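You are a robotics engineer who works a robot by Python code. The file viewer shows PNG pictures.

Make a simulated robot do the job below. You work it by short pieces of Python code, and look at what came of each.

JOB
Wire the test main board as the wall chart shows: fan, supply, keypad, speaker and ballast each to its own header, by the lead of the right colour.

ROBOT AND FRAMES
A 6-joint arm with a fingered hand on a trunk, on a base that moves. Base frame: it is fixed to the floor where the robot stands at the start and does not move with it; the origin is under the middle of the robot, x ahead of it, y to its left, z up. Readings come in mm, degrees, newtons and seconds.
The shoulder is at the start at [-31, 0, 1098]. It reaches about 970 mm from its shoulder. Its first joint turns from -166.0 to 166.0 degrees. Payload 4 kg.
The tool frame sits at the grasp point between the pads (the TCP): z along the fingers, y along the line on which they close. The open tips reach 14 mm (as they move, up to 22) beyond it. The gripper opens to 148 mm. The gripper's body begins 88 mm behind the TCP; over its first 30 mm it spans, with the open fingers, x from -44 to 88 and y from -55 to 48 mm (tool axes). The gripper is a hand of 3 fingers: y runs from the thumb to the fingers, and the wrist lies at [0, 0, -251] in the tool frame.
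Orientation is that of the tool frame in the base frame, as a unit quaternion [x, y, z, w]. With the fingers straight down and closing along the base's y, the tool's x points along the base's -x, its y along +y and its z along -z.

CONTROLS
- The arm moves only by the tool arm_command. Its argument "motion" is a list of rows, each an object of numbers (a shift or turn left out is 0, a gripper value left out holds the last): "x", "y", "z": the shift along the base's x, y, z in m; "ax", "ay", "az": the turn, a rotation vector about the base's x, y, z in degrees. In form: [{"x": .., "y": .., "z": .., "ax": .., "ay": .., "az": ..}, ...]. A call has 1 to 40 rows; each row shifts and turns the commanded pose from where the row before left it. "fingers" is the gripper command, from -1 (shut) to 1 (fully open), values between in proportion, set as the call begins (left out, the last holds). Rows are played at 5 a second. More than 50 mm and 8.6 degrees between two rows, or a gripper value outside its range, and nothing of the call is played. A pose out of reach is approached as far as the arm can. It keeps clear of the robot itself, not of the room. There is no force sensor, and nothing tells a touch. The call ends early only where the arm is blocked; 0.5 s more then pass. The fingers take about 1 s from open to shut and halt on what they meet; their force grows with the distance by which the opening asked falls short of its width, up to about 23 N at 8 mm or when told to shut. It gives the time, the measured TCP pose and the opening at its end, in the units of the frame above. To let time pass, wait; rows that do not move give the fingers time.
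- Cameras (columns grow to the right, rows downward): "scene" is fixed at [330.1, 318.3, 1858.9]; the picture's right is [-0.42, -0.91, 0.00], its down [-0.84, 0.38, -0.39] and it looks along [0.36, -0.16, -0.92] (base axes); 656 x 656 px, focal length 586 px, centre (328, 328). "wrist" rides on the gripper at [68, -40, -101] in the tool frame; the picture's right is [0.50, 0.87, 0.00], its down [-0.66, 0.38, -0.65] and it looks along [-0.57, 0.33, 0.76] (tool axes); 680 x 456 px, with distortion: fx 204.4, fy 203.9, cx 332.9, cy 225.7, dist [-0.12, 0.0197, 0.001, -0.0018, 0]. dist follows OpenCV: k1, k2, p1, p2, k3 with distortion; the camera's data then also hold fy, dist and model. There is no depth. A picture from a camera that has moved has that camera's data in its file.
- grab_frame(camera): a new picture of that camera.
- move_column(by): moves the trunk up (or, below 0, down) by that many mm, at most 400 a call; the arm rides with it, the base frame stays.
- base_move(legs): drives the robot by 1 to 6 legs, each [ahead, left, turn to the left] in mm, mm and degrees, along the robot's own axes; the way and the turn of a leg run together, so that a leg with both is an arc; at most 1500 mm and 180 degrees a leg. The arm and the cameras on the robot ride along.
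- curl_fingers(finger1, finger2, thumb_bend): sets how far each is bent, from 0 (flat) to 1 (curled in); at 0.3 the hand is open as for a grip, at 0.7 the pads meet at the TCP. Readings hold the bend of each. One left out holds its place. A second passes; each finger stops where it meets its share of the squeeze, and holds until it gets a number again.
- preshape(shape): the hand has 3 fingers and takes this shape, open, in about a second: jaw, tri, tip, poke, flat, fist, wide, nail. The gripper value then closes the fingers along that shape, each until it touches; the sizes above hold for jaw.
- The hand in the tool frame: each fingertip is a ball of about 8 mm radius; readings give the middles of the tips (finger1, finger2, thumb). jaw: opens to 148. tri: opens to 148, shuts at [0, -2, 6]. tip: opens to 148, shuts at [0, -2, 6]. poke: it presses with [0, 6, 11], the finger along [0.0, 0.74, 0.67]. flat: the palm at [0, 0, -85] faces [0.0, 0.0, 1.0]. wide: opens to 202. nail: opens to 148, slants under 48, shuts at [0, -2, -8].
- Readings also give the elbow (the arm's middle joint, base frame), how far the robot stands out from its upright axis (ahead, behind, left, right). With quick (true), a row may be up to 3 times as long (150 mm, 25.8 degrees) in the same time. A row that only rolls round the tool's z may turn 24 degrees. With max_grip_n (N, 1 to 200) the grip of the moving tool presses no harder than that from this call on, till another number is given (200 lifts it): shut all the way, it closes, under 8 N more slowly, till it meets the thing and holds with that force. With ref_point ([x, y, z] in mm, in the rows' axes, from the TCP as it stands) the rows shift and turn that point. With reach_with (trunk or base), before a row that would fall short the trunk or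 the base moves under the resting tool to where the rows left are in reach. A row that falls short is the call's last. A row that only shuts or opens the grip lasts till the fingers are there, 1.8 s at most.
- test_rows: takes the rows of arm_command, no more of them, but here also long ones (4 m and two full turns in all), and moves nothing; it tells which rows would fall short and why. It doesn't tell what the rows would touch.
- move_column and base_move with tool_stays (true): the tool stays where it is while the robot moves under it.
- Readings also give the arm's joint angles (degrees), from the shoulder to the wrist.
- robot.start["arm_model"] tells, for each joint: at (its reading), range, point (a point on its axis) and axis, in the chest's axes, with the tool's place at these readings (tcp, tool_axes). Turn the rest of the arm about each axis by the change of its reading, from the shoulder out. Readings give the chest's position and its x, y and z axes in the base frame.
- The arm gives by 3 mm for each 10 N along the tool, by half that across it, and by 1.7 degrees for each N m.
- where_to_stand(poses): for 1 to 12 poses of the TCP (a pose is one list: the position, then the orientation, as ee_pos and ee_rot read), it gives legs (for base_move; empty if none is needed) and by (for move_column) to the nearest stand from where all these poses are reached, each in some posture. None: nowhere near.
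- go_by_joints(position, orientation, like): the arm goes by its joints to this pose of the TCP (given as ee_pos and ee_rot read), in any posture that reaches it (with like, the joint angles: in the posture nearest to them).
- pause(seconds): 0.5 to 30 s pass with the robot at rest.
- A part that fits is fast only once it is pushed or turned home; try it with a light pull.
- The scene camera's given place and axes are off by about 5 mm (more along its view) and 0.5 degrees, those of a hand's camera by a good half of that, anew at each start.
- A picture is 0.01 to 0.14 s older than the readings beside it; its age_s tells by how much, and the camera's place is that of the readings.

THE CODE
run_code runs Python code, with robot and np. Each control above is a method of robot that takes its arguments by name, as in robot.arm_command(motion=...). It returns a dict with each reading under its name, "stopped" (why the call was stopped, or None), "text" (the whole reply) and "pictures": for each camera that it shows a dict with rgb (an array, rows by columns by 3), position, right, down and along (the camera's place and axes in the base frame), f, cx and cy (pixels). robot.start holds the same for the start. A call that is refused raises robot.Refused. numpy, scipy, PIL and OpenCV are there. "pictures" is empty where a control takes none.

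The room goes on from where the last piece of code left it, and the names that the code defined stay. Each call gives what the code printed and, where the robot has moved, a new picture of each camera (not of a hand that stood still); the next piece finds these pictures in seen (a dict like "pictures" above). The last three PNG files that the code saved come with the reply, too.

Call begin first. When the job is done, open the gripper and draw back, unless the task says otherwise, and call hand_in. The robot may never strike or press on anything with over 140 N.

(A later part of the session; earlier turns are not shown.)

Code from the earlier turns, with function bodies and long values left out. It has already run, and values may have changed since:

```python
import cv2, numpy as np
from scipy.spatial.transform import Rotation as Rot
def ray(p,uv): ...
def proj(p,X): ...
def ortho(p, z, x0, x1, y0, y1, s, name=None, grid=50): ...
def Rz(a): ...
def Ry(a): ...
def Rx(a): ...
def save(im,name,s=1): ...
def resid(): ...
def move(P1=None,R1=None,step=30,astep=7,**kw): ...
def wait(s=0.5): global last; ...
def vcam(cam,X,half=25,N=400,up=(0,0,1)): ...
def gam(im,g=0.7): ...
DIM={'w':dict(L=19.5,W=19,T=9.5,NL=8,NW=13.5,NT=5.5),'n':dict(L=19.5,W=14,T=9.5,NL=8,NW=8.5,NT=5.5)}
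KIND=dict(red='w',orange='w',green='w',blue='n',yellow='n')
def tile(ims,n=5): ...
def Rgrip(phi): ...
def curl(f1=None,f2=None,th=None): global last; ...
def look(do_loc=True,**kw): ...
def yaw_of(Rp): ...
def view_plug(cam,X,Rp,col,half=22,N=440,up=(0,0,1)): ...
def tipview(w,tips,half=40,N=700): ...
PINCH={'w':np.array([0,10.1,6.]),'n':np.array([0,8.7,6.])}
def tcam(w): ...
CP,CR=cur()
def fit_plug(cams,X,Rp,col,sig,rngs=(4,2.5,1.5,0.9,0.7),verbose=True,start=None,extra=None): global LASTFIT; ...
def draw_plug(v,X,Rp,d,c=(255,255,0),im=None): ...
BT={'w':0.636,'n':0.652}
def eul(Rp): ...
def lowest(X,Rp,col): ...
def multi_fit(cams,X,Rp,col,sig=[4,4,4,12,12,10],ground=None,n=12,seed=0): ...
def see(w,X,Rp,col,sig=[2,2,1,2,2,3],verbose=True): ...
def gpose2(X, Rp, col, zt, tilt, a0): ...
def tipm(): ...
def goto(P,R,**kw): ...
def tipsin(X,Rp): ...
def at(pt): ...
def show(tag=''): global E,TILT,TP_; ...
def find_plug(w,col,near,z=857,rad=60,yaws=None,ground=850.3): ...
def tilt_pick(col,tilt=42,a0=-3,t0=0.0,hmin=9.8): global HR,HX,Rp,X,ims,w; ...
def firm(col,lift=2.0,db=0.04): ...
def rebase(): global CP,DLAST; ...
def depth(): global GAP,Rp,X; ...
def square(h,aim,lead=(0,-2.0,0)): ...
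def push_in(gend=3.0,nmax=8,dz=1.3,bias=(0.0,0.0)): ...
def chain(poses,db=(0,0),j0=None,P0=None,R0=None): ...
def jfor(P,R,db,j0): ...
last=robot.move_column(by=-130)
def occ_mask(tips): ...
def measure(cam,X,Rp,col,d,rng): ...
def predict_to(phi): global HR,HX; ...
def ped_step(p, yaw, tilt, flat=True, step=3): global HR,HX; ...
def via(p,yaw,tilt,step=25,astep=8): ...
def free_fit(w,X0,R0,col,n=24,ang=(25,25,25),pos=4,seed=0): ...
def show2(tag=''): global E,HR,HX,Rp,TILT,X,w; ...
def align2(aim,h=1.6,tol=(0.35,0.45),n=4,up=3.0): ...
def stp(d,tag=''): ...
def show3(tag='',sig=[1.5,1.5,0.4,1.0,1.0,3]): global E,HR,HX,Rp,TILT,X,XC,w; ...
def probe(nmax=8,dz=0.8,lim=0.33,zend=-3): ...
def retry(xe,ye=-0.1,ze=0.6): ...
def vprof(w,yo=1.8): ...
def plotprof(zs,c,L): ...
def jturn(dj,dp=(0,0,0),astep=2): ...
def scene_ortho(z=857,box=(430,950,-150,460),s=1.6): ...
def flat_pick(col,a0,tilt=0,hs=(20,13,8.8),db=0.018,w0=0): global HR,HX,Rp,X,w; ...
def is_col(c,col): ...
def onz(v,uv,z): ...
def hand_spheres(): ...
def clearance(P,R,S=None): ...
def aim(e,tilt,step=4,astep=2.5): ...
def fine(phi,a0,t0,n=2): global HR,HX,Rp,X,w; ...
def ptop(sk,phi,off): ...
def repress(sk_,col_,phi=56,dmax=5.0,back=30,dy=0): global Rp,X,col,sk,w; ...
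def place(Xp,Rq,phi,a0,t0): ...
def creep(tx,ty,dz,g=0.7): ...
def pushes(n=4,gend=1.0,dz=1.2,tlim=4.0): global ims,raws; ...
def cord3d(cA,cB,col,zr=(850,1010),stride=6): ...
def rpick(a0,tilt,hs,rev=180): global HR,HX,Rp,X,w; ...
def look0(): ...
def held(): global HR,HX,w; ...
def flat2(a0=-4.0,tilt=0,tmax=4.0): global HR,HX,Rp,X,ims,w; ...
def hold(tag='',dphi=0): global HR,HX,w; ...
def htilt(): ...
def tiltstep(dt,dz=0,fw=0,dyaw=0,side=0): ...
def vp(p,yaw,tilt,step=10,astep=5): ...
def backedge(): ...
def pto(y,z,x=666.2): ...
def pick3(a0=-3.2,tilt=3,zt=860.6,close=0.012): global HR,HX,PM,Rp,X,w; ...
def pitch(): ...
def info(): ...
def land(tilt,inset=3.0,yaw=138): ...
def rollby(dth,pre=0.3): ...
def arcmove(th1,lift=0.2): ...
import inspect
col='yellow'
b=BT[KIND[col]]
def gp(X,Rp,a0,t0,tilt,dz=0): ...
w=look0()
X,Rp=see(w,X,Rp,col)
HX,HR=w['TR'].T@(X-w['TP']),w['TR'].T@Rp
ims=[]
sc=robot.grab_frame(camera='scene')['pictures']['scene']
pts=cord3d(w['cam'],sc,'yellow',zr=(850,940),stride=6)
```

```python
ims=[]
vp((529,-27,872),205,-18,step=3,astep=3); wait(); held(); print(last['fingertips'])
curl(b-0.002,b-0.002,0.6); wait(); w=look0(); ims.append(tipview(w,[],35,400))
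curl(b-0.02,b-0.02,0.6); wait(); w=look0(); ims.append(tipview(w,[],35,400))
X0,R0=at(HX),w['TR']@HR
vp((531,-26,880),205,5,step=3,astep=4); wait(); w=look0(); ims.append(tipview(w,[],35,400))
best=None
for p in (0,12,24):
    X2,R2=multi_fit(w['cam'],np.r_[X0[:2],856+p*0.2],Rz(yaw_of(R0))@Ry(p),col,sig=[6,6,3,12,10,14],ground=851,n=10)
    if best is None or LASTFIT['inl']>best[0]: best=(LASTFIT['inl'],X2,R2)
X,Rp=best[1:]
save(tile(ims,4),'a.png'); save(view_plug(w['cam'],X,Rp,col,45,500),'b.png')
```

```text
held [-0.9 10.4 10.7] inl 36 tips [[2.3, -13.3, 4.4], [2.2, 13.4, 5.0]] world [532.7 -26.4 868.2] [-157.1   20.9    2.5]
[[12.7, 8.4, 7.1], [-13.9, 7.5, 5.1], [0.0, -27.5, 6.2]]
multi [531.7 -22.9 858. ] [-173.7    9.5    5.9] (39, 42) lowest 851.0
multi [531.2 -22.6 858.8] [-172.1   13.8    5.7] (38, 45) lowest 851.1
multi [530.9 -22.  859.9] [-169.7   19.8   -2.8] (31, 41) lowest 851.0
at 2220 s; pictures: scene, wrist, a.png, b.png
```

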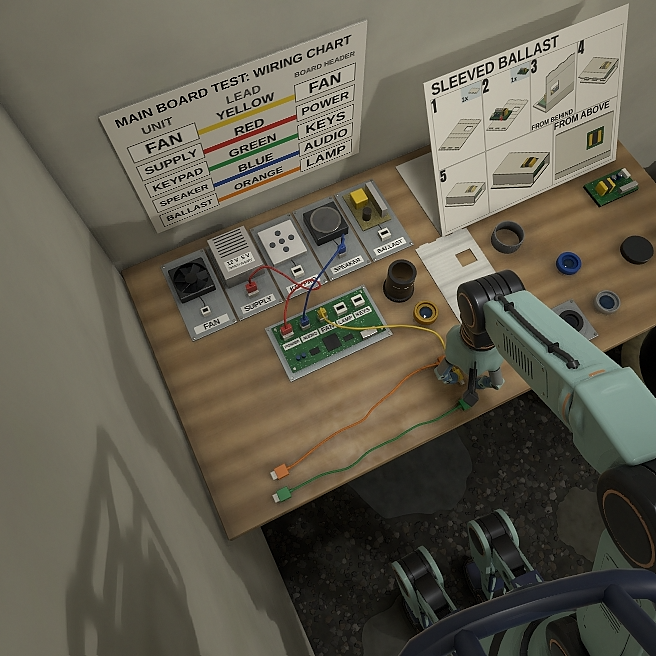

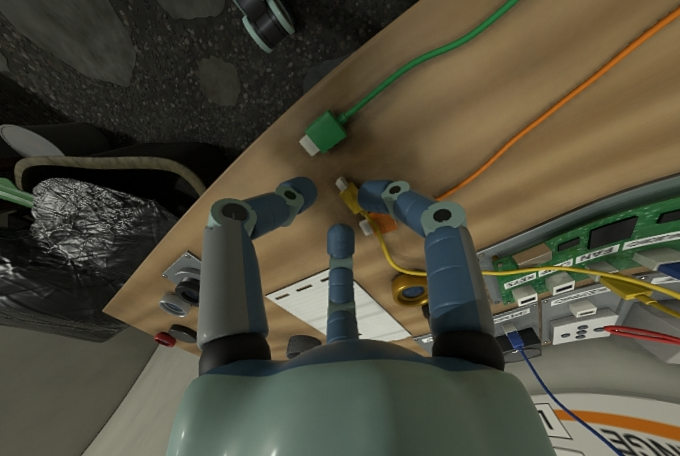

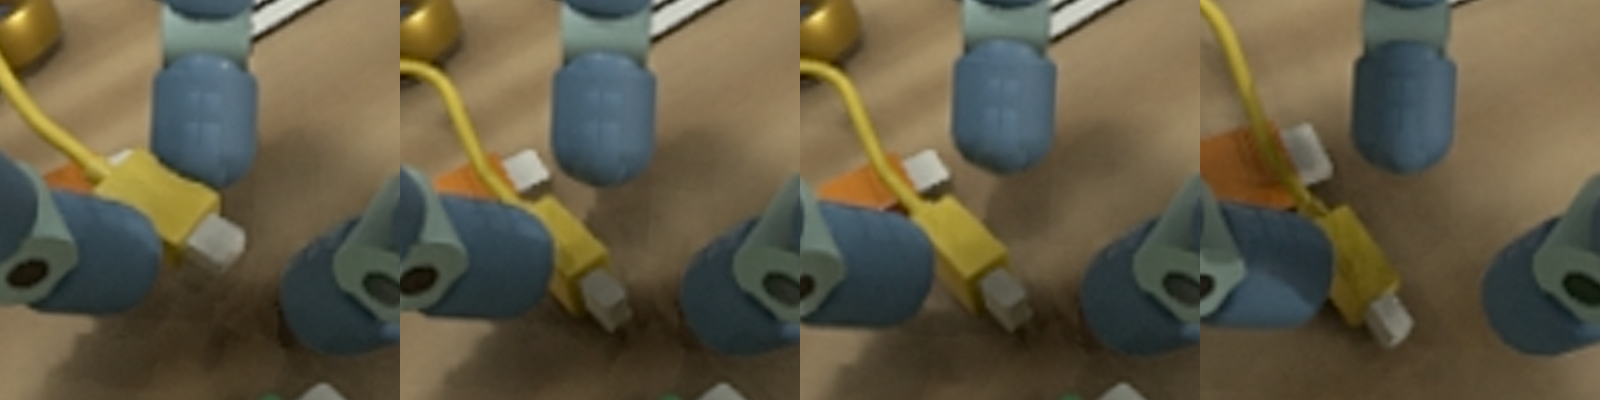

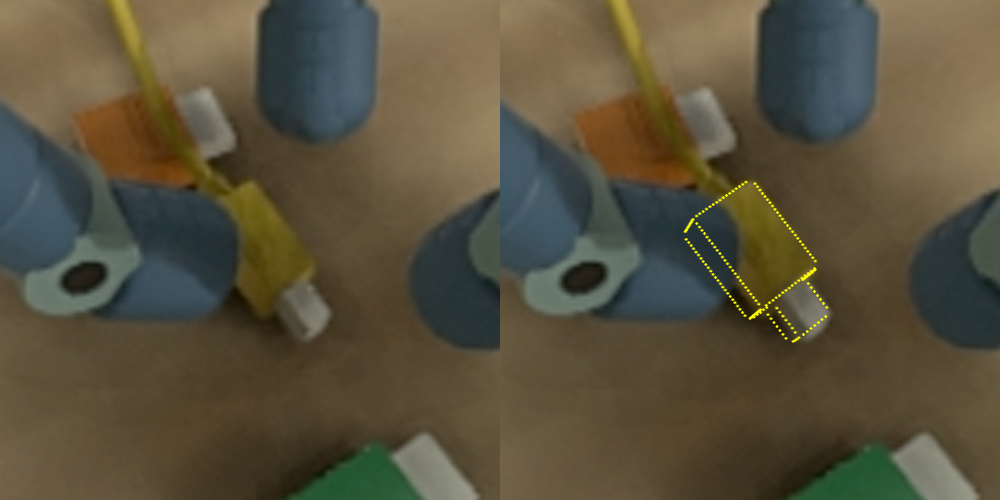

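```python
cams=[]
curl(0.6,0.6,0.6)
vp((535,-32,886),200,20,step=5,astep=5); wait(); w=look0(); cams.append(w['cam'])
vp((535,-32,886),160,15,step=5,astep=6); wait(); w=look0(); cams.append(w['cam'])
res=[]
for r in range(-90,91,30):
  for p in (0,15):
    X2,R2=fit_plug(cams[0],np.array([531,-22,859.]),Rz(190)@Ry(p)@Rx(r),col,[5,5,4,20,12,12],rngs=(3.5,2.5,1.5,0.8,0.7),verbose=False,extra=lambda X,R:[(lowest(X,R,col)-851)/1.5])
    res.append((LASTFIT['inl'],LASTFIT['n'],X2,R2))
res.sort(key=lambda r:-r[0])
for r in res[:4]: print(r[0],r[1],r[2].round(1),eul(r[3]))
X,Rp=res[0][2:]
save(np.vstack([view_plug(c,X,Rp,col,35,450) for c in cams]),'b.png')
```

```text
71 78 [530.  -23.  861.4] [-176.5    8.3  -54.7]
69 80 [530.  -23.  861.5] [-176.3    9.6  -55.1]
62 70 [530.  -21.7 860. ] [-174.5    7.9   39.4]
61 70 [529.9 -21.7 860. ] [-174.8    7.2   39.8]
at 2225 s; pictures: scene, wrist, b.png
```

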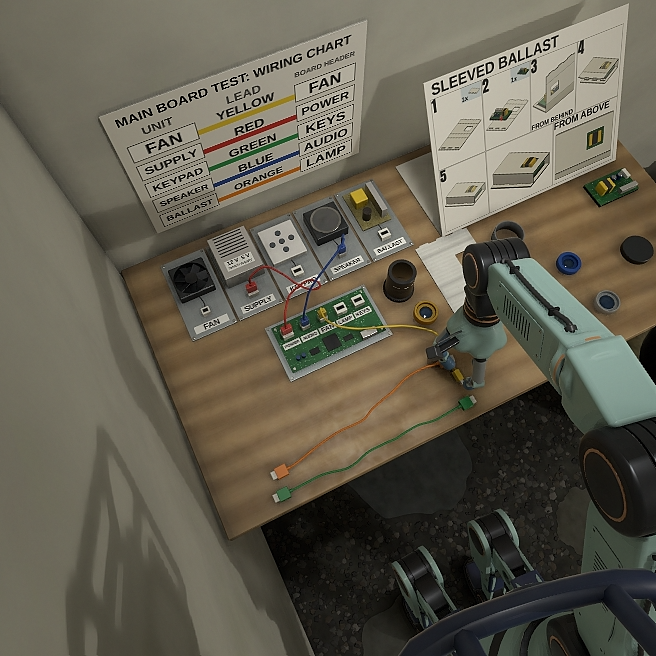

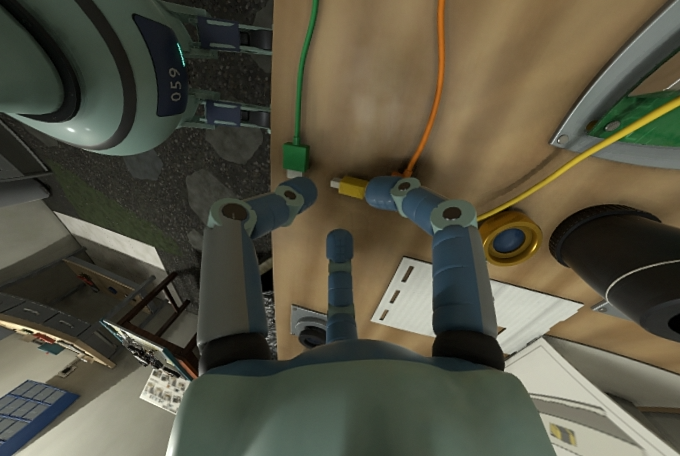

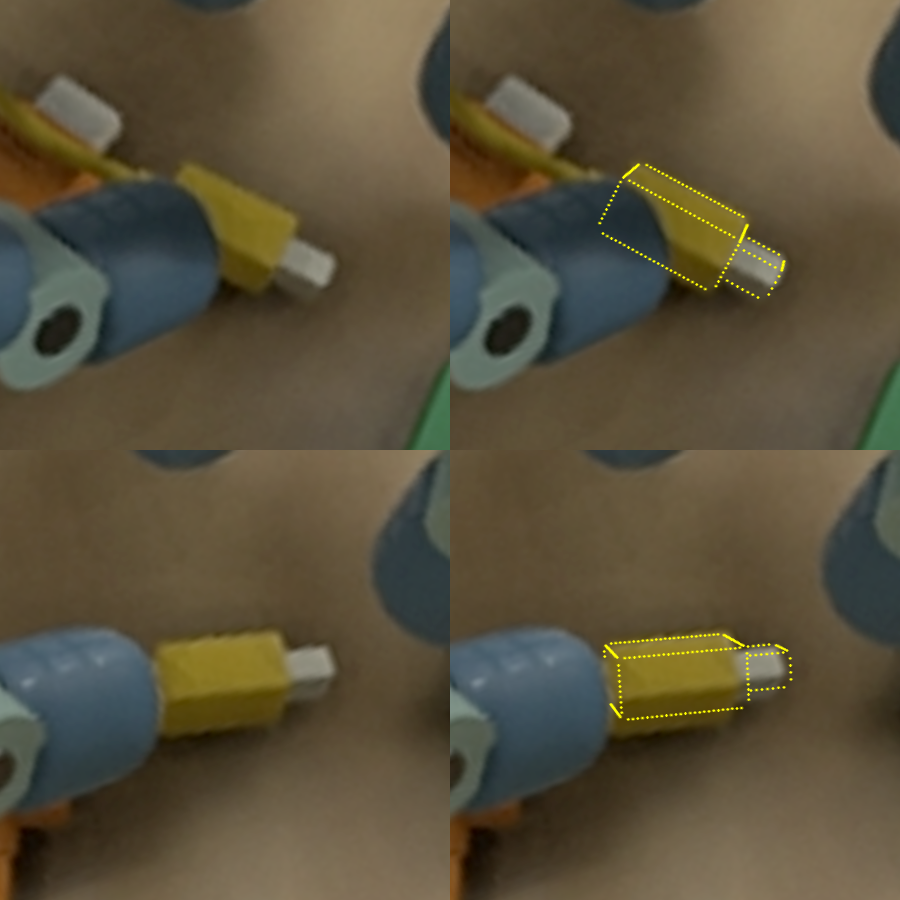

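```python
outs=[]
for c in cams:
    res=[]
    for r in range(-45,76,15):
      for dy in (-2,0,2):
        X2,R2=fit_plug(c,np.array([530,-22+dy,859.]),Rz(185)@Ry(8)@Rx(r),col,[5,5,5,6,10,10],rngs=(3.5,2.5,1.5,0.8,0.7),verbose=False,extra=lambda X,R:[(lowest(X,R,col)-851)/3])
        res.append((LASTFIT['inl'],LASTFIT['n'],X2,R2))
    res.sort(key=lambda r:-r[0])
    for r in res[:5]: print(r[0],r[1],r[2].round(1),eul(r[3]))
    v=vcam(c,res[0][2],22,450); v['rgb']=cv2.convertScaleAbs(v['rgb'],alpha=1.7,beta=-30)
    outs.append(np.hstack([v['rgb'].copy(),draw_plug(v,res[0][2],res[0][3],DIM['n'])]))
save(np.vstack(outs),'b.png')
```

```text
69 77 [530.  -22.9 861.6] [-176.5    8.2  -54.1]
69 77 [530.  -22.8 861.7] [-176.5    8.1  -54.1]
69 75 [529.9 -22.8 861.8] [-176.4    8.1  -53.7]
63 68 [530.  -22.  859.7] [-174.6    7.8   37. ]
63 69 [530.  -21.9 859.7] [-174.6    7.8   37. ]
52 57 [530.9 -22.1 859.7] [-176.8    5.    32.1]
52 58 [530.5 -22.6 857.7] [-177.3    3.5   42. ]
51 56 [530.9 -22.3 859.5] [-176.6    5.4   31.5]
51 56 [530.5 -22.4 858. ] [-177.2    3.7   42.1]
50 57 [530.9 -22.  859.9] [-176.9    4.8   32.4]
at 2225 s; pictures: b.png
```

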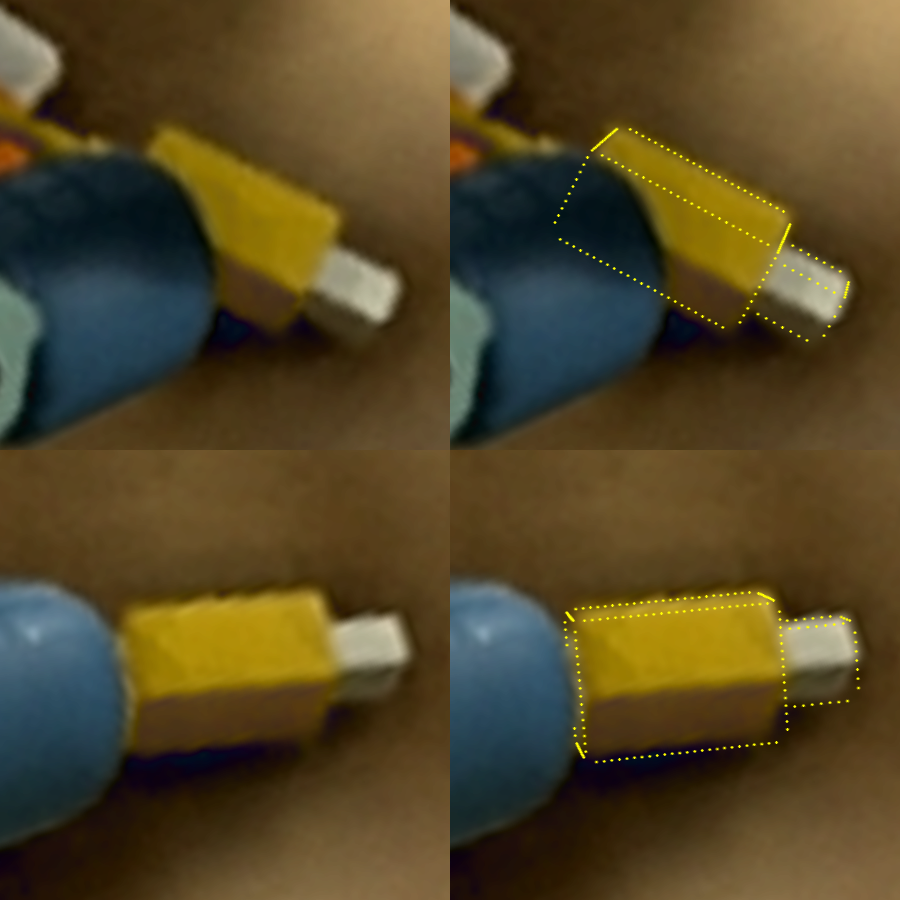

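```python
d=DIM['n']; DIM['s']=dict(L=d['L'],W=d['T'],T=d['W'],NL=d['NL'],NW=d['NT'],NT=d['NW']); BT['s']=0.6657; PINCH['s']=np.array([0,7.4,6.]); KIND['yellow']='s'; b=BT['s']
outs=[]
for c in cams:
    X2,R2=multi_fit(c,np.array([530,-22,859.5]),Rz(185)@Ry(8),col,sig=[3,3,3,10,8,8],ground=851,n=14)
    v=vcam(c,X2,22,450); v['rgb']=cv2.convertScaleAbs(v['rgb'],alpha=1.7,beta=-30)
    outs.append(np.hstack([v['rgb'].copy(),draw_plug(v,X2,R2,DIM['s'])]))
X,Rp=X2,R2
save(np.vstack(outs),'b.png')
tc=tcam(w)
for name,uv,xp in (('dj',(291,197),9),('kn',(233,212),11)):
    dd=ray(tc,np.array([uv],float))[0]; o=np.array(tc['position']); print(name,(o+dd*(xp-o[0])/dd[0]).round(1))
save(ortho(dict(tc,position=np.array(tc['position'])[[1,2,0]]*[1,-1,-1]*[1,1,1],right=np.array(tc['right'])[[1,2,0]]*[1,-1,-1],down=np.array(tc['down'])[[1,2,0]]*[1,-1,-1],along=np.array(tc['along'])[[1,2,0]]*[1,-1,-1]),-6,-90,20,-30,110,6,grid=10),'a.png')
```

```text
multi [530.1 -22.9 859.3] [-175.8    6.8   -2.8] (58, 60) lowest 851.0
multi [531.  -22.5 859.2] [-175.4    8.1   -1.7] (42, 55) lowest 850.8
dj [  9.  -35.3 -16.6]
kn [ 11.  -55.2 -44.4]
at 2225 s; pictures: b.png, a.png
```

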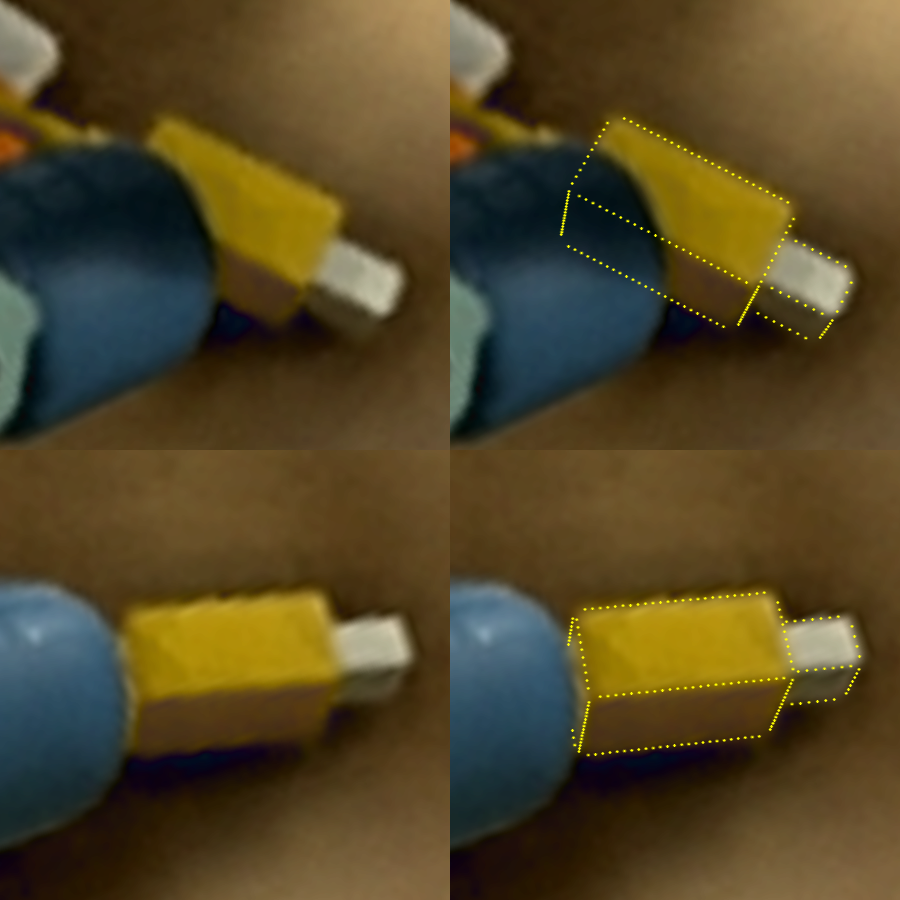

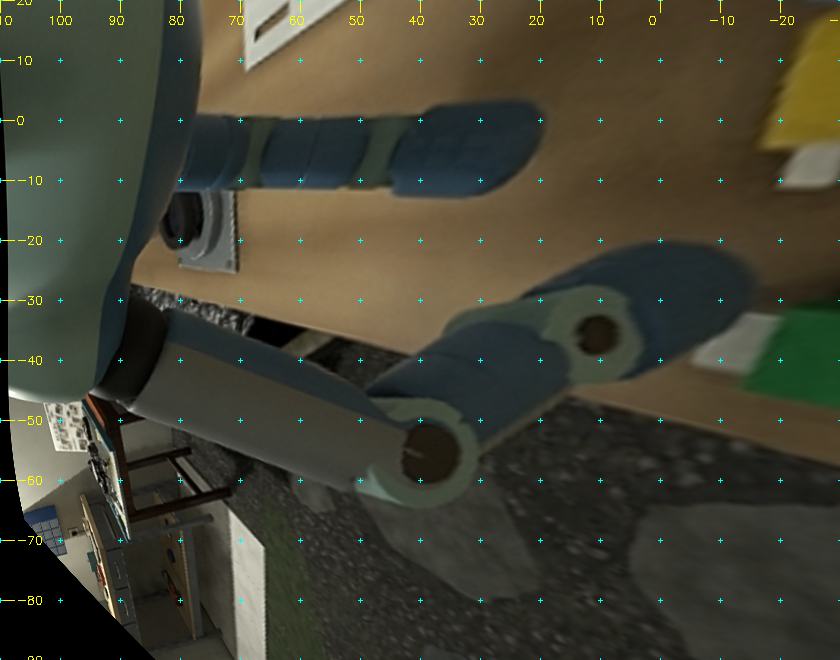

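```python
def hand_spheres():
    S=[(75,-48,-106,17),(55,-35,-120,14),(0,0,-115,54),(0,0,-170,50),(0,0,-251,75)]
    for u,t in zip(([0.866,0.5],[-0.866,0.5],[0,-1]),last['fingertips']):
        t=np.array(t); u=np.array([u[0],u[1],0.]); S.append((*t,8))
        r=float(u@t); pr=np.clip(43+0.45*r,30,75); kn=u*pr+[0,0,-38]; dj=t+u*np.clip(15-0.25*r,0,14)+[0,0,-16]; bs=u*38+[0,0,-88]
        S+=[(*(t+dj)/2,8.5),(*dj,9),(*(dj+kn)/2,9),(*kn,10),(*(kn*0.67+0.33*bs),10),(*(kn*0.33+0.67*bs),10)]
    return np.array(S,float)
curl(b-0.022,b-0.022,0.6)
for tl,dz in ((25,30),(52,22),(52,2)):
    P,R=gpose2(X,Rp,col,860.5+dz,tl,-4.5); print(tl,{k:round(v) for k,v in clearance(P,R).items()})
goto(*gpose2(X,Rp,col,860.5+30,25,-4.5),step=8,astep=6)
ims=[]
for dz in (20,9):
    goto(*gpose2(X,Rp,col,860.5+dz,52,-4.5),step=6,astep=4); wait(); w=look(verbose=False); X,Rp=multi_fit(w['cam'],X,Rp,col,sig=[3,3,2,4,4,4],ground=851,n=8); print(tipsin(X,Rp),w['d'].round(1),w['nf'],last['joint angles'])
    ims.append(view_plug(w['cam'],X,Rp,col,35,450))
save(np.vstack(ims),'b.png')
```

```text
25 {'wall': 380, 'back': 291, 'tube': 97, 'ring': 77, 'supply': 324, 'sign': 120}
52 {'wall': 377, 'back': 195, 'tube': 33, 'ring': 39, 'supply': 224, 'sign': 66}
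52 {'wall': 377, 'back': 195, 'tube': 16, 'ring': 19, 'supply': 214, 'sign': 66}
multi [531.3 -22.8 859.4] [-175.4    8.3   -1.6] (12, 12) lowest 851.0
[[-8.0, -18.2, 18.7], [-8.2, 16.5, 18.0]] [-2.4 -1.  -0.8  0.1  0.  -0.2] 0 [3.9, 41.0, 0.0, 63.6, -5.5, 114.9, -7.3]
multi [532.  -22.3 859.5] [-174.7    8.8   -1.6] (14, 15) lowest 851.0
[[-6.2, -17.1, 7.8], [-6.0, 17.6, 7.1]] [-2.4 -1.  -0.8  0.1  0.  -0.2] 0 [3.9, 41.7, 0.0, 64.0, -5.4, 113.8, -7.1]
at 2231 s; pictures: scene, wrist, b.png
```

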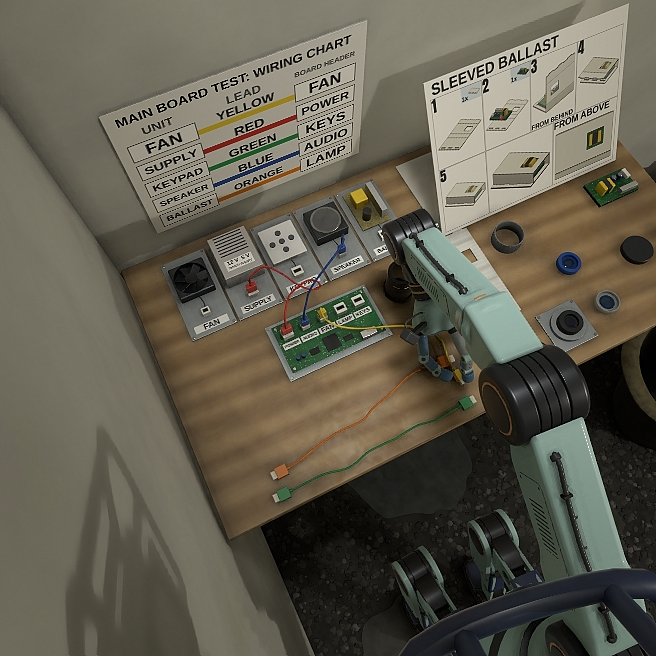

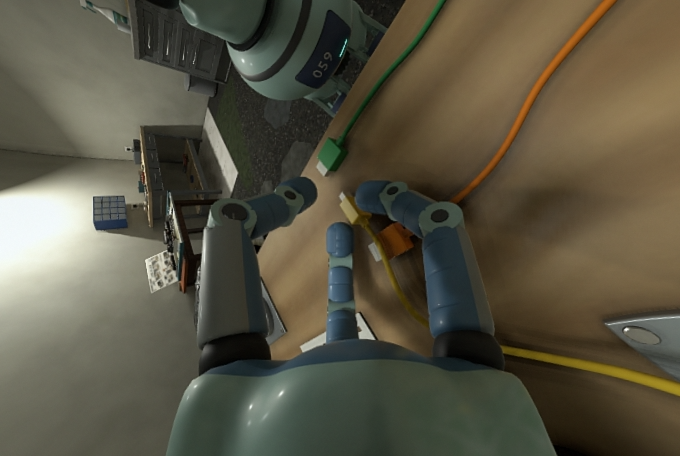

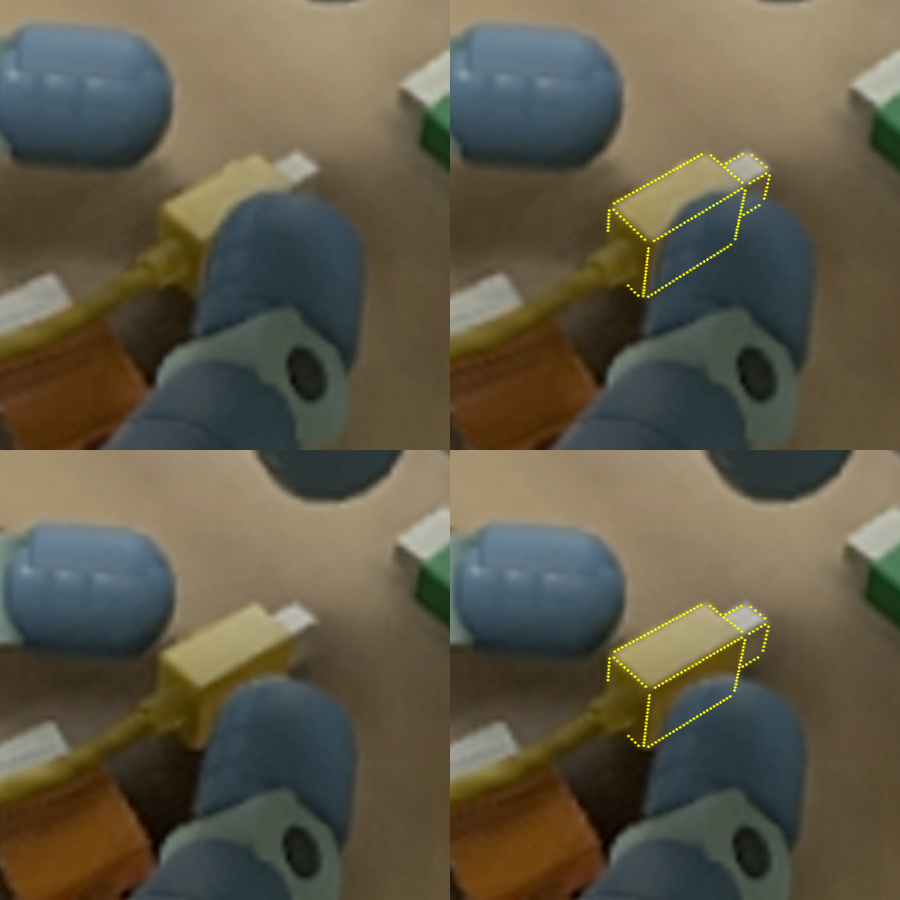

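```python
for p in ([0,0,7],[0,-4.8,3],[-10,0,5],[0,20,-8]):
    uv=proj(w['cam'],(X+Rp@p)[None])[0]; print(p,w['cam']['rgb'][int(round(uv[1])),int(round(uv[0]))])
```

```text
[0, 0, 7] [151 140  92]
[0, -4.8, 3] [69 62 40]
[-10, 0, 5] [67 52  4]
[0, 20, -8] [19 27 25]
at 2231 s; pictures: none, as the robot has not moved
```

```python
def is_col(c,col):
    c=np.asarray(c,float); s=c.sum(-1)+1e-3; r,g,b=c[...,0]/s,c[...,1]/s,c[...,2]/s
    if col=='white': return (r-b<0.125)&(abs(g-r)<0.03)&(r>b-0.02)&(s>100)
    return {'red':r-g>0.17,'orange':(r-b>0.3)&(r-g>0.17),'green':(g-r>0.15)&(g-b>0.08),'blue':((b-g)-0.5*(g-r)>0.06)&(b-g>0.06),
            'yellow':(((g-b>0.2)&(r-g<0.11))|(((g-b)-1.5*(r-g)>0.045)&(g-b>0.085)))&(r>g-0.02)}[col]
X,Rp=multi_fit(w['cam'],X,Rp,col,sig=[3,3,2,4,4,4],ground=851,n=8); print(tipsin(X,Rp))
ims=[]
curl(b-0.012,b-0.012,0.6); wait(); w=look0()
for t0 in (3.0,0.8):
    place(X,Rz(yaw_of(Rp))@Ry(8),60,-4.5,t0); w=look0(); X,Rp=multi_fit(w['cam'],X,Rp,col,sig=[2,2,1.5,3,3,3],ground=851,n=6); print(tipsin(X,Rp),at(tipm()).round(1),last['fingertips'][:2],resid()[:3].round(1))
    ims.append(view_plug(w['cam'],X,Rp,col,35,450))
save(np.vstack(ims),'b.png')
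```

```text
multi [532.1 -22.1 859.7] [-173.6    9.8   -4.7] (82, 91) lowest 850.8
[[-6.5, -17.1, 6.5], [-5.7, 17.5, 7.9]]
multi [532.2 -22.2 859.6] [-173.9    9.3   -4. ] (91, 100) lowest 850.8
[[-3.9, -15.5, 2.5], [-5.0, 14.7, 3.4]] [536.1 -21.6 863.3] [[15.5, 8.0, 6.1], [-14.7, 9.5, 5.9]] [-3.2 -2.3 -0.8]
multi [533.  -21.9 859.4] [-173.4    9.7   -4.3] (88, 98) lowest 850.6
[[-3.4, -15.0, 0.4], [-4.0, 15.2, 1.5]] [536.5 -21.7 861. ] [[15.5, 8.0, 6.1], [-14.7, 9.5, 5.9]] [-2.7 -1.9 -0.3]
at 2235 s; pictures: scene, wrist, b.png
```

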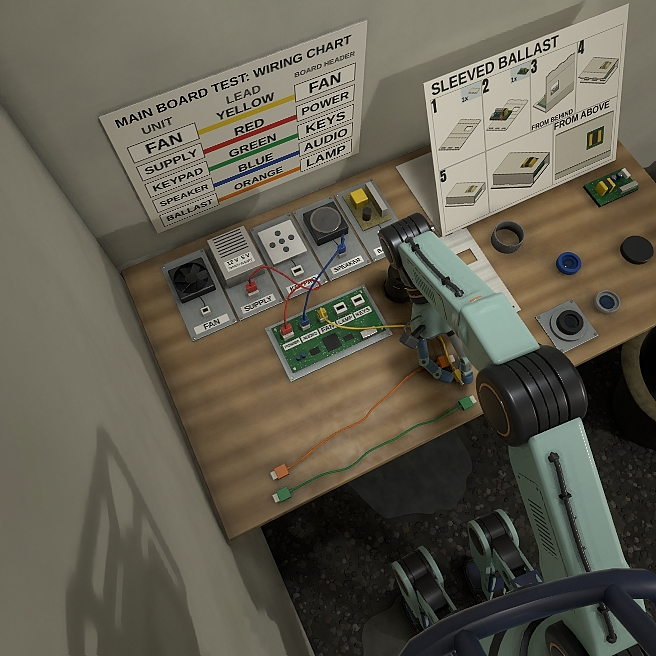

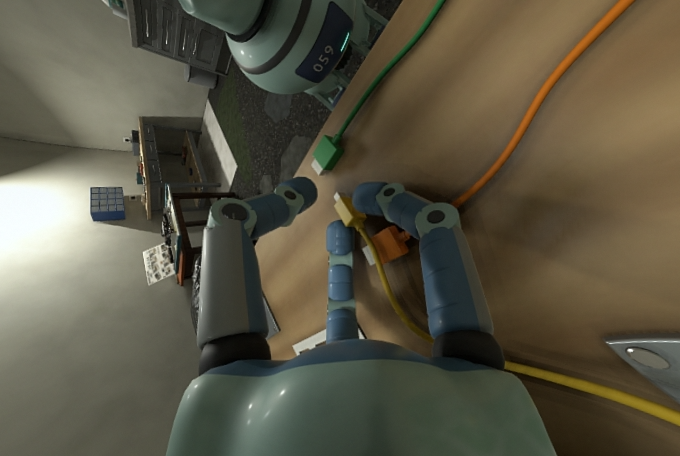

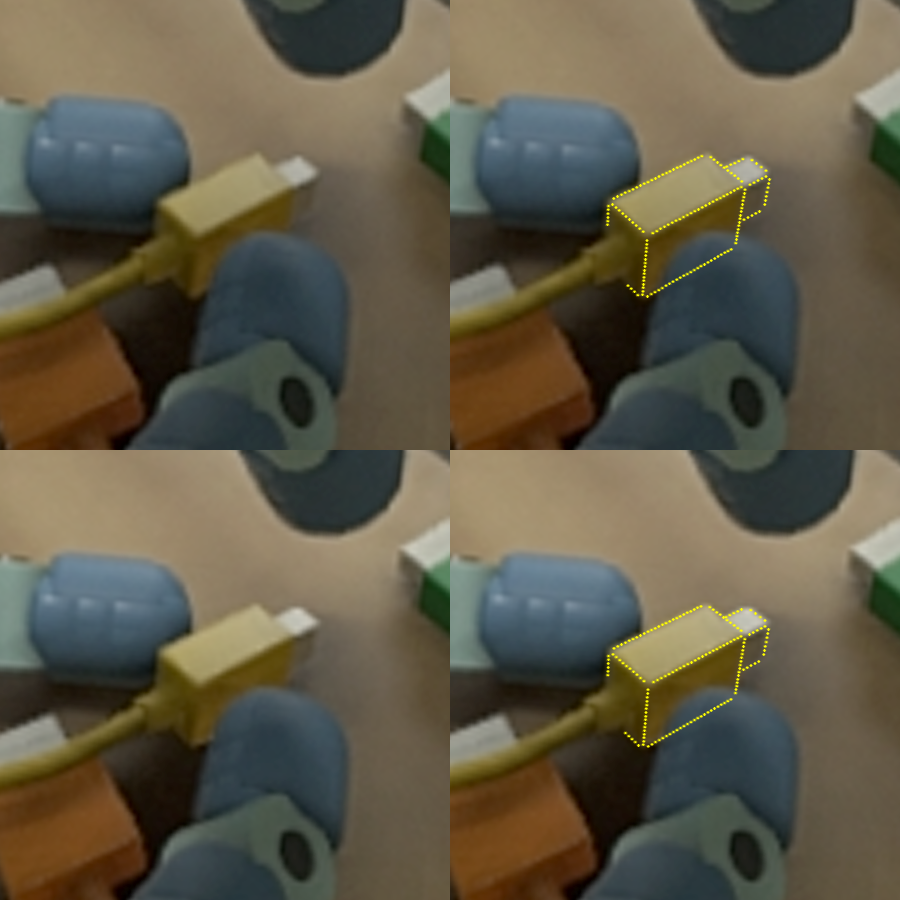

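```python
ims=[];raws=[]
move(CP+[0.6,0,-0.9]); wait(); w=look0(); X,Rp=see(w,X,Rp,col); print(tipsin(X,Rp),last['fingertips'][:2])
HX,HR=w['TR'].T@(X-w['TP']),w['TR'].T@Rp
curl(b+0.028,b+0.028,0.6); wait(); hold('closed'); print(last['fingertips'][:2])
move(CP+[0,0,6],step=3); wait(); hold('lifted'); print(last['fingertips'][:2],HR[:,1].round(2))
save(np.vstack([tile(raws,2),tile(ims,2)]),'a.png')
```

```text
see [532.5 -21.8 859. ] [-173.2    9.8   -4.2] 84 100
[[-4.4, -14.7, -0.2], [-4.9, 15.5, 0.8]] [[15.5, 8.0, 6.1], [-14.7, 9.5, 5.9]]
closed phi 56.9 pinch [-7.1 -0.   0.2] inl 70 X [529.9 -22.9 859.8] [-169.3    4.9   -1.1] d [-2.4 -1.  -0.8] 0 [0.68, 0.69, 0.6]
[[11.2, 4.8, 6.7], [-9.9, 4.6, 5.4]]
off by [-2.6 -3.1  0.3 -0.  -0.2 -0.5]
lifted phi 56.8 pinch [-7.3 -0.1  0.4] inl 71 X [529.7 -23.  865.6] [-169.2    4.8   -1.1] d [-2.4 -1.  -0.8] 0 [0.68, 0.69, 0.6]
[[11.2, 4.8, 6.7], [-9.9, 4.6, 5.4]] [-1.    0.07 -0.05]
at 2239 s; pictures: scene, wrist, a.png
```

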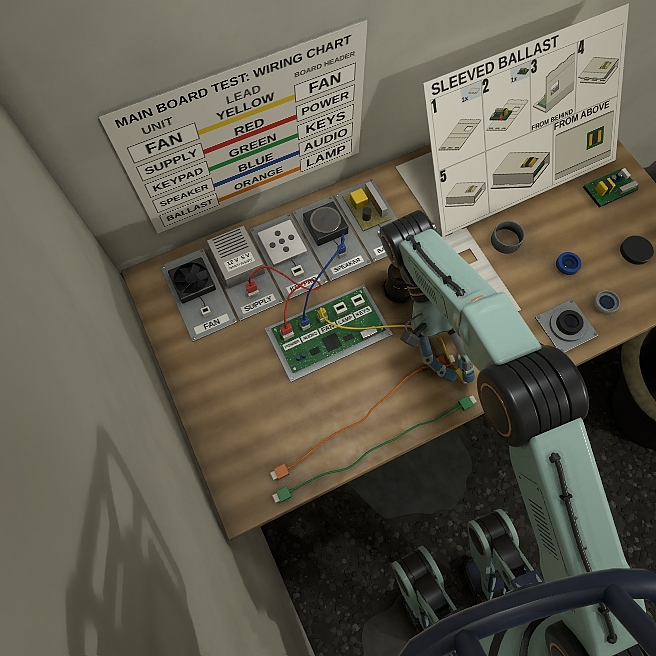

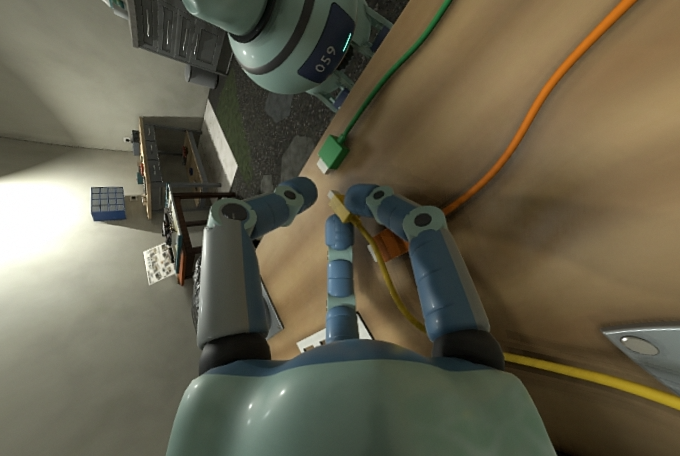

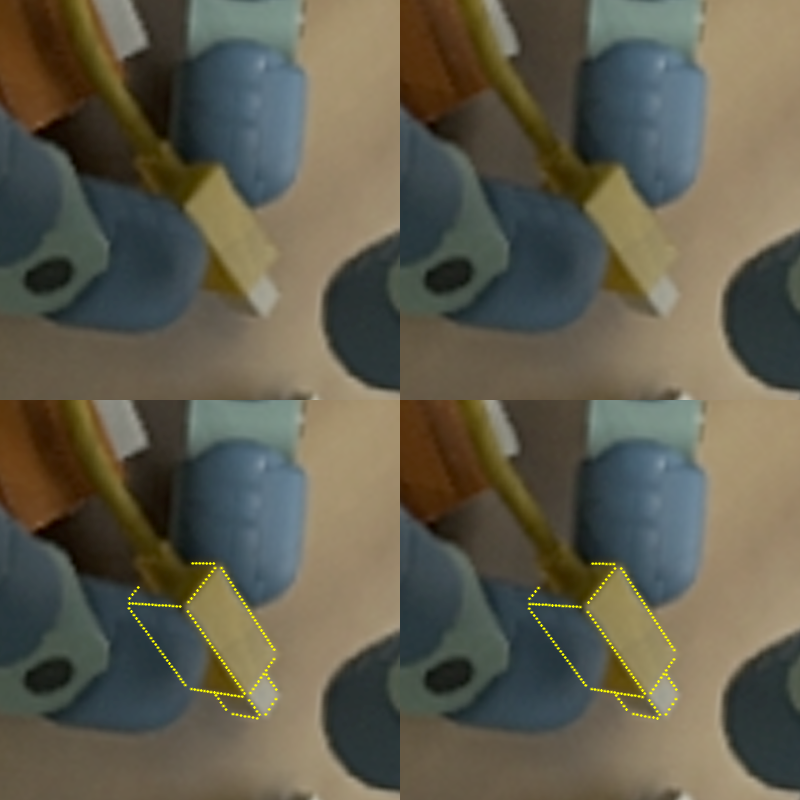

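```python
TY=4.7; PP=np.array([0.6,4.7,6.0])
print({k:v for k,v in last.items() if k not in('pictures','text')})
for j in robot.start['arm_model']['joints'] if 'joints' in robot.start['arm_model'] else robot.start['arm_model']: print(j)
def pz(p,yaw,tilt):
    R=Rz(yaw)@Rgrip(tilt).T; return np.array(p,float)-R@PP,R
for a in (((834,344,886),92,-8),((834,320,886),92,0),((834,344,886),272,-33),((834,344,886),182,-30)):
    P,R=pz(*a); print(a,{k:round(v) for k,v in clearance(P,R).items()})
    print(robot.where_to_stand(poses=[list(P)+list(Rot.from_matrix(R).as_quat())])['text'])
```

```text
{'stopped': None, 't': 2238.8, 'ee_pos': [536.3, -24.2, 877.7], 'ee_rot': [0.603, 0.667, -0.325, -0.293], 'gripper_width': 18.1, 'shape': 'fingers', 'bend': [0.68, 0.69, 0.6], 'fingertips': [[11.2, 4.8, 6.7], [-9.9, 4.6, 5.4], [0.0, -27.5, 6.2]], 'joint angles': [3.4, 41.5, 0.0, 64.5, -6.6, 113.2, -8.4], 'elbow': [408.4, 10.4, 1165.4], 'trunk travel left (down, up)': [-119.0, 198.0], 'robot x, y, heading': [119.4, 26.1, 0.5], 'stands out': [665.0, 317.0, 346.0, 260.0], 'chest position': [56.0, 23.1, 974.9], 'chest axes': [[0.9781, 0.0119, -0.2078], [-0.0122, 0.9999, 0.0], [0.2077, 0.0025, 0.9782]]}
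at
range
point
axis
slides
tcp
tool_axes
((834, 344, 886), 92, -8) {'wall': 1, 'back': 64, 'tube': 301, 'ring': 350, 'supply': 46, 'sign': 444}
legs: [[300.0, 75.0, 0.0]]
by: 0.0
((834, 320, 886), 92, 0) {'wall': 61, 'back': 65, 'tube': 271, 'ring': 322, 'supply': 21, 'sign': 385}
legs: [[225.0, 75.0, 0.0]]
by: 100.0
((834, 344, 886), 272, -33) {'wall': 108, 'back': 80, 'tube': 193, 'ring': 252, 'supply': 21, 'sign': 260}
legs: [[225.0, 0.0, 0.0]]
by: 0.0
((834, 344, 886), 182, -30) {'wall': 25, 'back': 147, 'tube': 272, 'ring': 323, 'supply': 41, 'sign': 407}
legs: [[150.0, 0.0, 0.0]]
by: 0.0
at 2239 s; pictures: scene, wrist
```

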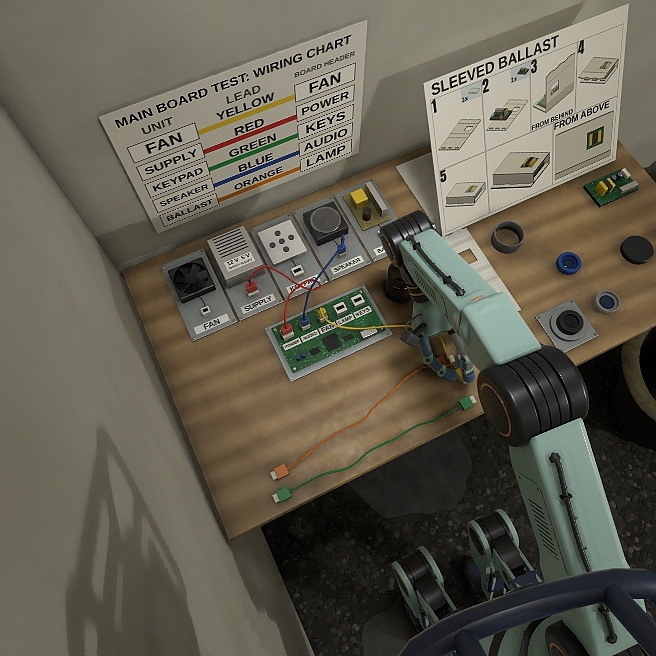

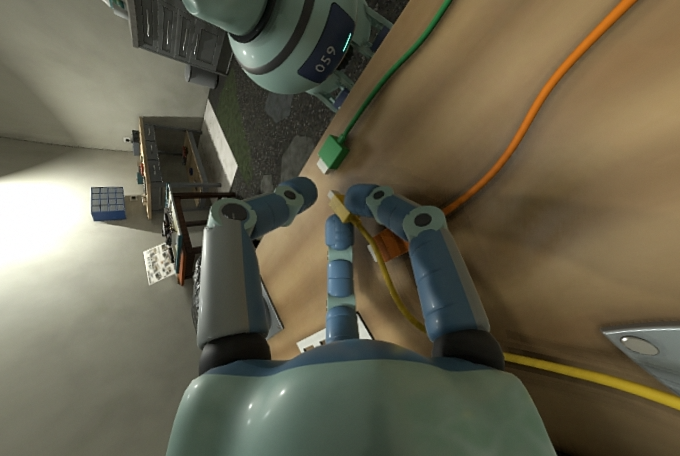

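```python
am=robot.start['arm_model']
for k in am: print(k,am[k])
for k in ('stands out','chest position','chest axes','trunk travel left (down, up)'): print(k,robot.start.get(k))
cp=np.array(last['chest position']); ca=np.array(last['chest axes']); sh=cp+np.array(am['point'][1])@ca; print('shoulder',sh)
for a in (((834,344,886),92,-8),((834,320,886),92,0),((834,344,886),272,-33),((834,344,886),182,-30),((837,249,886),182,-30)):
    P,R=pz(*a); wr=P+R@[0,0,-251]; print(a,wr.round(0),[round(np.linalg.norm(wr-sh-[dx,dy,0])) for dx,dy in ((0,0),(80,0),(150,0),(150,60),(200,0),(200,60),(250,0))])
```

```text
at [-29.78, -9.16, 0.0, 106.52, -4.55, 74.96, -59.32]
range [[-164.0, 164.0], [-84.0, 118.0], [0.0, 0.0], [2.0, 147.0], [-164.0, 164.0], [-115.0, 115.0], [-172.0, 172.0]]
point [[30.0, 0.0, -167.5], [30.0, 0.0, 0.0], [14.5, -8.9, 110.9], [10.9, -10.9, 375.7], [110.3, 46.0, 399.2], [312.6, 161.7, 369.1], [323.4, 161.7, 299.9]]
axis [[0.0, 0.0, -1.0], [-0.4966, 0.868, 0.0], [0.0, 0.0, 0.0], [-0.4966, 0.868, 0.0], [0.8608, 0.4925, -0.1283], [-0.5039, 0.8602, -0.0787], [0.1542, -0.0001, -0.988]]
slides [False, False, False, False, False, False, False]
tcp [351.3, 161.7, 121.4]
tool_axes [[-0.988, 0.0002, -0.1542], [0.0002, 1.0, 0.0], [0.1542, -0.0001, -0.988]]
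stands out [388.0, 293.0, 346.0, 260.0]
chest position [-60.5, 0.0, 1103.4]
chest axes [[0.988, 0.0, -0.1542], [0.0, 1.0, 0.0], [0.1542, 0.0, 0.988]]
trunk travel left (down, up) [-250.0, 67.0]
shoulder [ 85.34  23.46 968.67]
((834, 344, 886), 92, -8) [ 832.  384. 1140.] [847, 777, 718, 690, 677, 647, 637]
((834, 320, 886), 92, 0) [ 833.  325. 1143.] [825, 753, 692, 668, 649, 624, 607]
((834, 344, 886), 272, -33) [ 840.  200. 1099.] [786, 709, 643, 629, 596, 581, 550]
((834, 344, 886), 182, -30) [ 702.  339. 1106.] [706, 637, 579, 549, 540, 507, 502]
((837, 249, 886), 182, -30) [ 705.  244. 1106.] [671, 598, 536, 515, 493, 469, 451]
at 2239 s; pictures: none, as the robot has not moved
```

```python
def tri2(cs,uvs):
    A=np.zeros((3,3));B=np.zeros(3)
    for c,uv in zip(cs,uvs):
        d=ray(c,np.array([uv],float))[0]; d=d/np.linalg.norm(d); M=np.eye(3)-np.outer(d,d); A+=M; B+=M@np.array(c['position'])
    return np.linalg.solve(A,B)
print(tri2([w['cam'],cams[1]],[(318,65),(175,86)]))
sc=seen['scene']
for uv in ((420,575),(495,545)):
    d=ray(sc,np.array([uv],float))[0]; o=np.array(sc['position']); print((o+d*(80-o[2])/d[2]).round(0))
v=vcam(cams[1],[300,26,600],400,700,(1,0,0)); save(gam(v['rgb'],0.6),'a.png')
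v=vcam(w['cam'],[300,26,600],400,700,(0,0,1)); save(gam(v['rgb'],0.6),'b.png')
```

```text
[247.33   7.24 738.66]
[229.  82.  80.]
[ 209. -150.   80.]
at 2239 s; pictures: a.png, b.png
```

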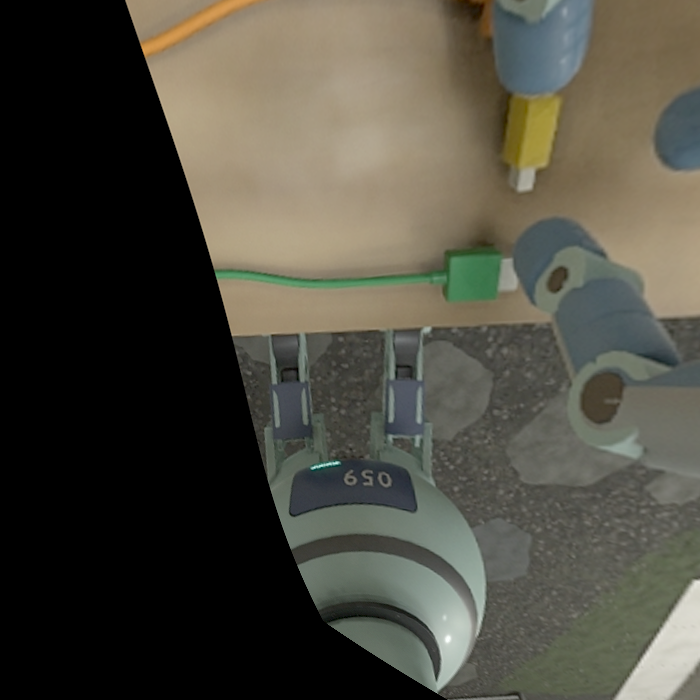

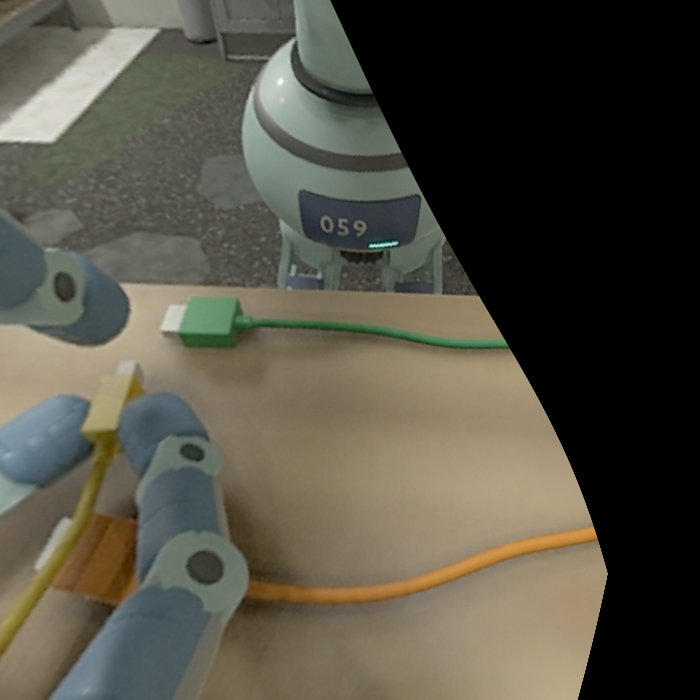

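```python
src=inspect.getsource(hand_spheres).replace('(0,0,-251,75)','(0,0,-251,62)'); exec(src)
wp=[((540,-12,905),192,32),((535,25,925),200,5),((515,130,935),183,0),((555,265,935),148,0)]
chain([(str(a[0]),pz(*a)) for a in wp])
ims=[];raws=[]
for a in wp[:3]:
    vp(*a,step=10,astep=5); wait(); hold('w')
save(np.vstack([tile(raws,3),tile(ims,3)]),'a.png')
```

```text
(540, -12, 905) [  2.  25.   0.  79.  -7.  95. -12.] e0.0 ring 70
(535, 25, 925) [ -0.   5.   0. 102.  -2.  66. -18.] e0.0 ring 105
(515, 130, 935) [-15.   1.   0. 107.  -4.  61.  14.] e0.0 ring 169
(555, 265, 935) [-30.  14.   0.  88.  -6.  67.  65.] e0.0 wall 77
w phi 57.1 pinch [-5.1 -0.   2.9] inl 70 X [539.4 -16.1 899.9] [-162.6   25.     0.7] d [ 0.2 -4.1 -1.2] 1 [0.68, 0.69, 0.6]
w phi 56.2 pinch [-4.8  0.   2.7] inl 72 X [533.9  22.  919.7] [-153.    51.1    5.4] d [-2.8 -3.5 -0.7] 5 [0.68, 0.69, 0.6]
w phi 56.0 pinch [-4.7  0.2  2.7] inl 68 X [513.8 133.1 929.8] [-169.9   55.8    6. ] d [-3.6 -0.3 -0.6] 3 [0.67, 0.69, 0.6]
at 2246 s; pictures: scene, wrist, a.png
```

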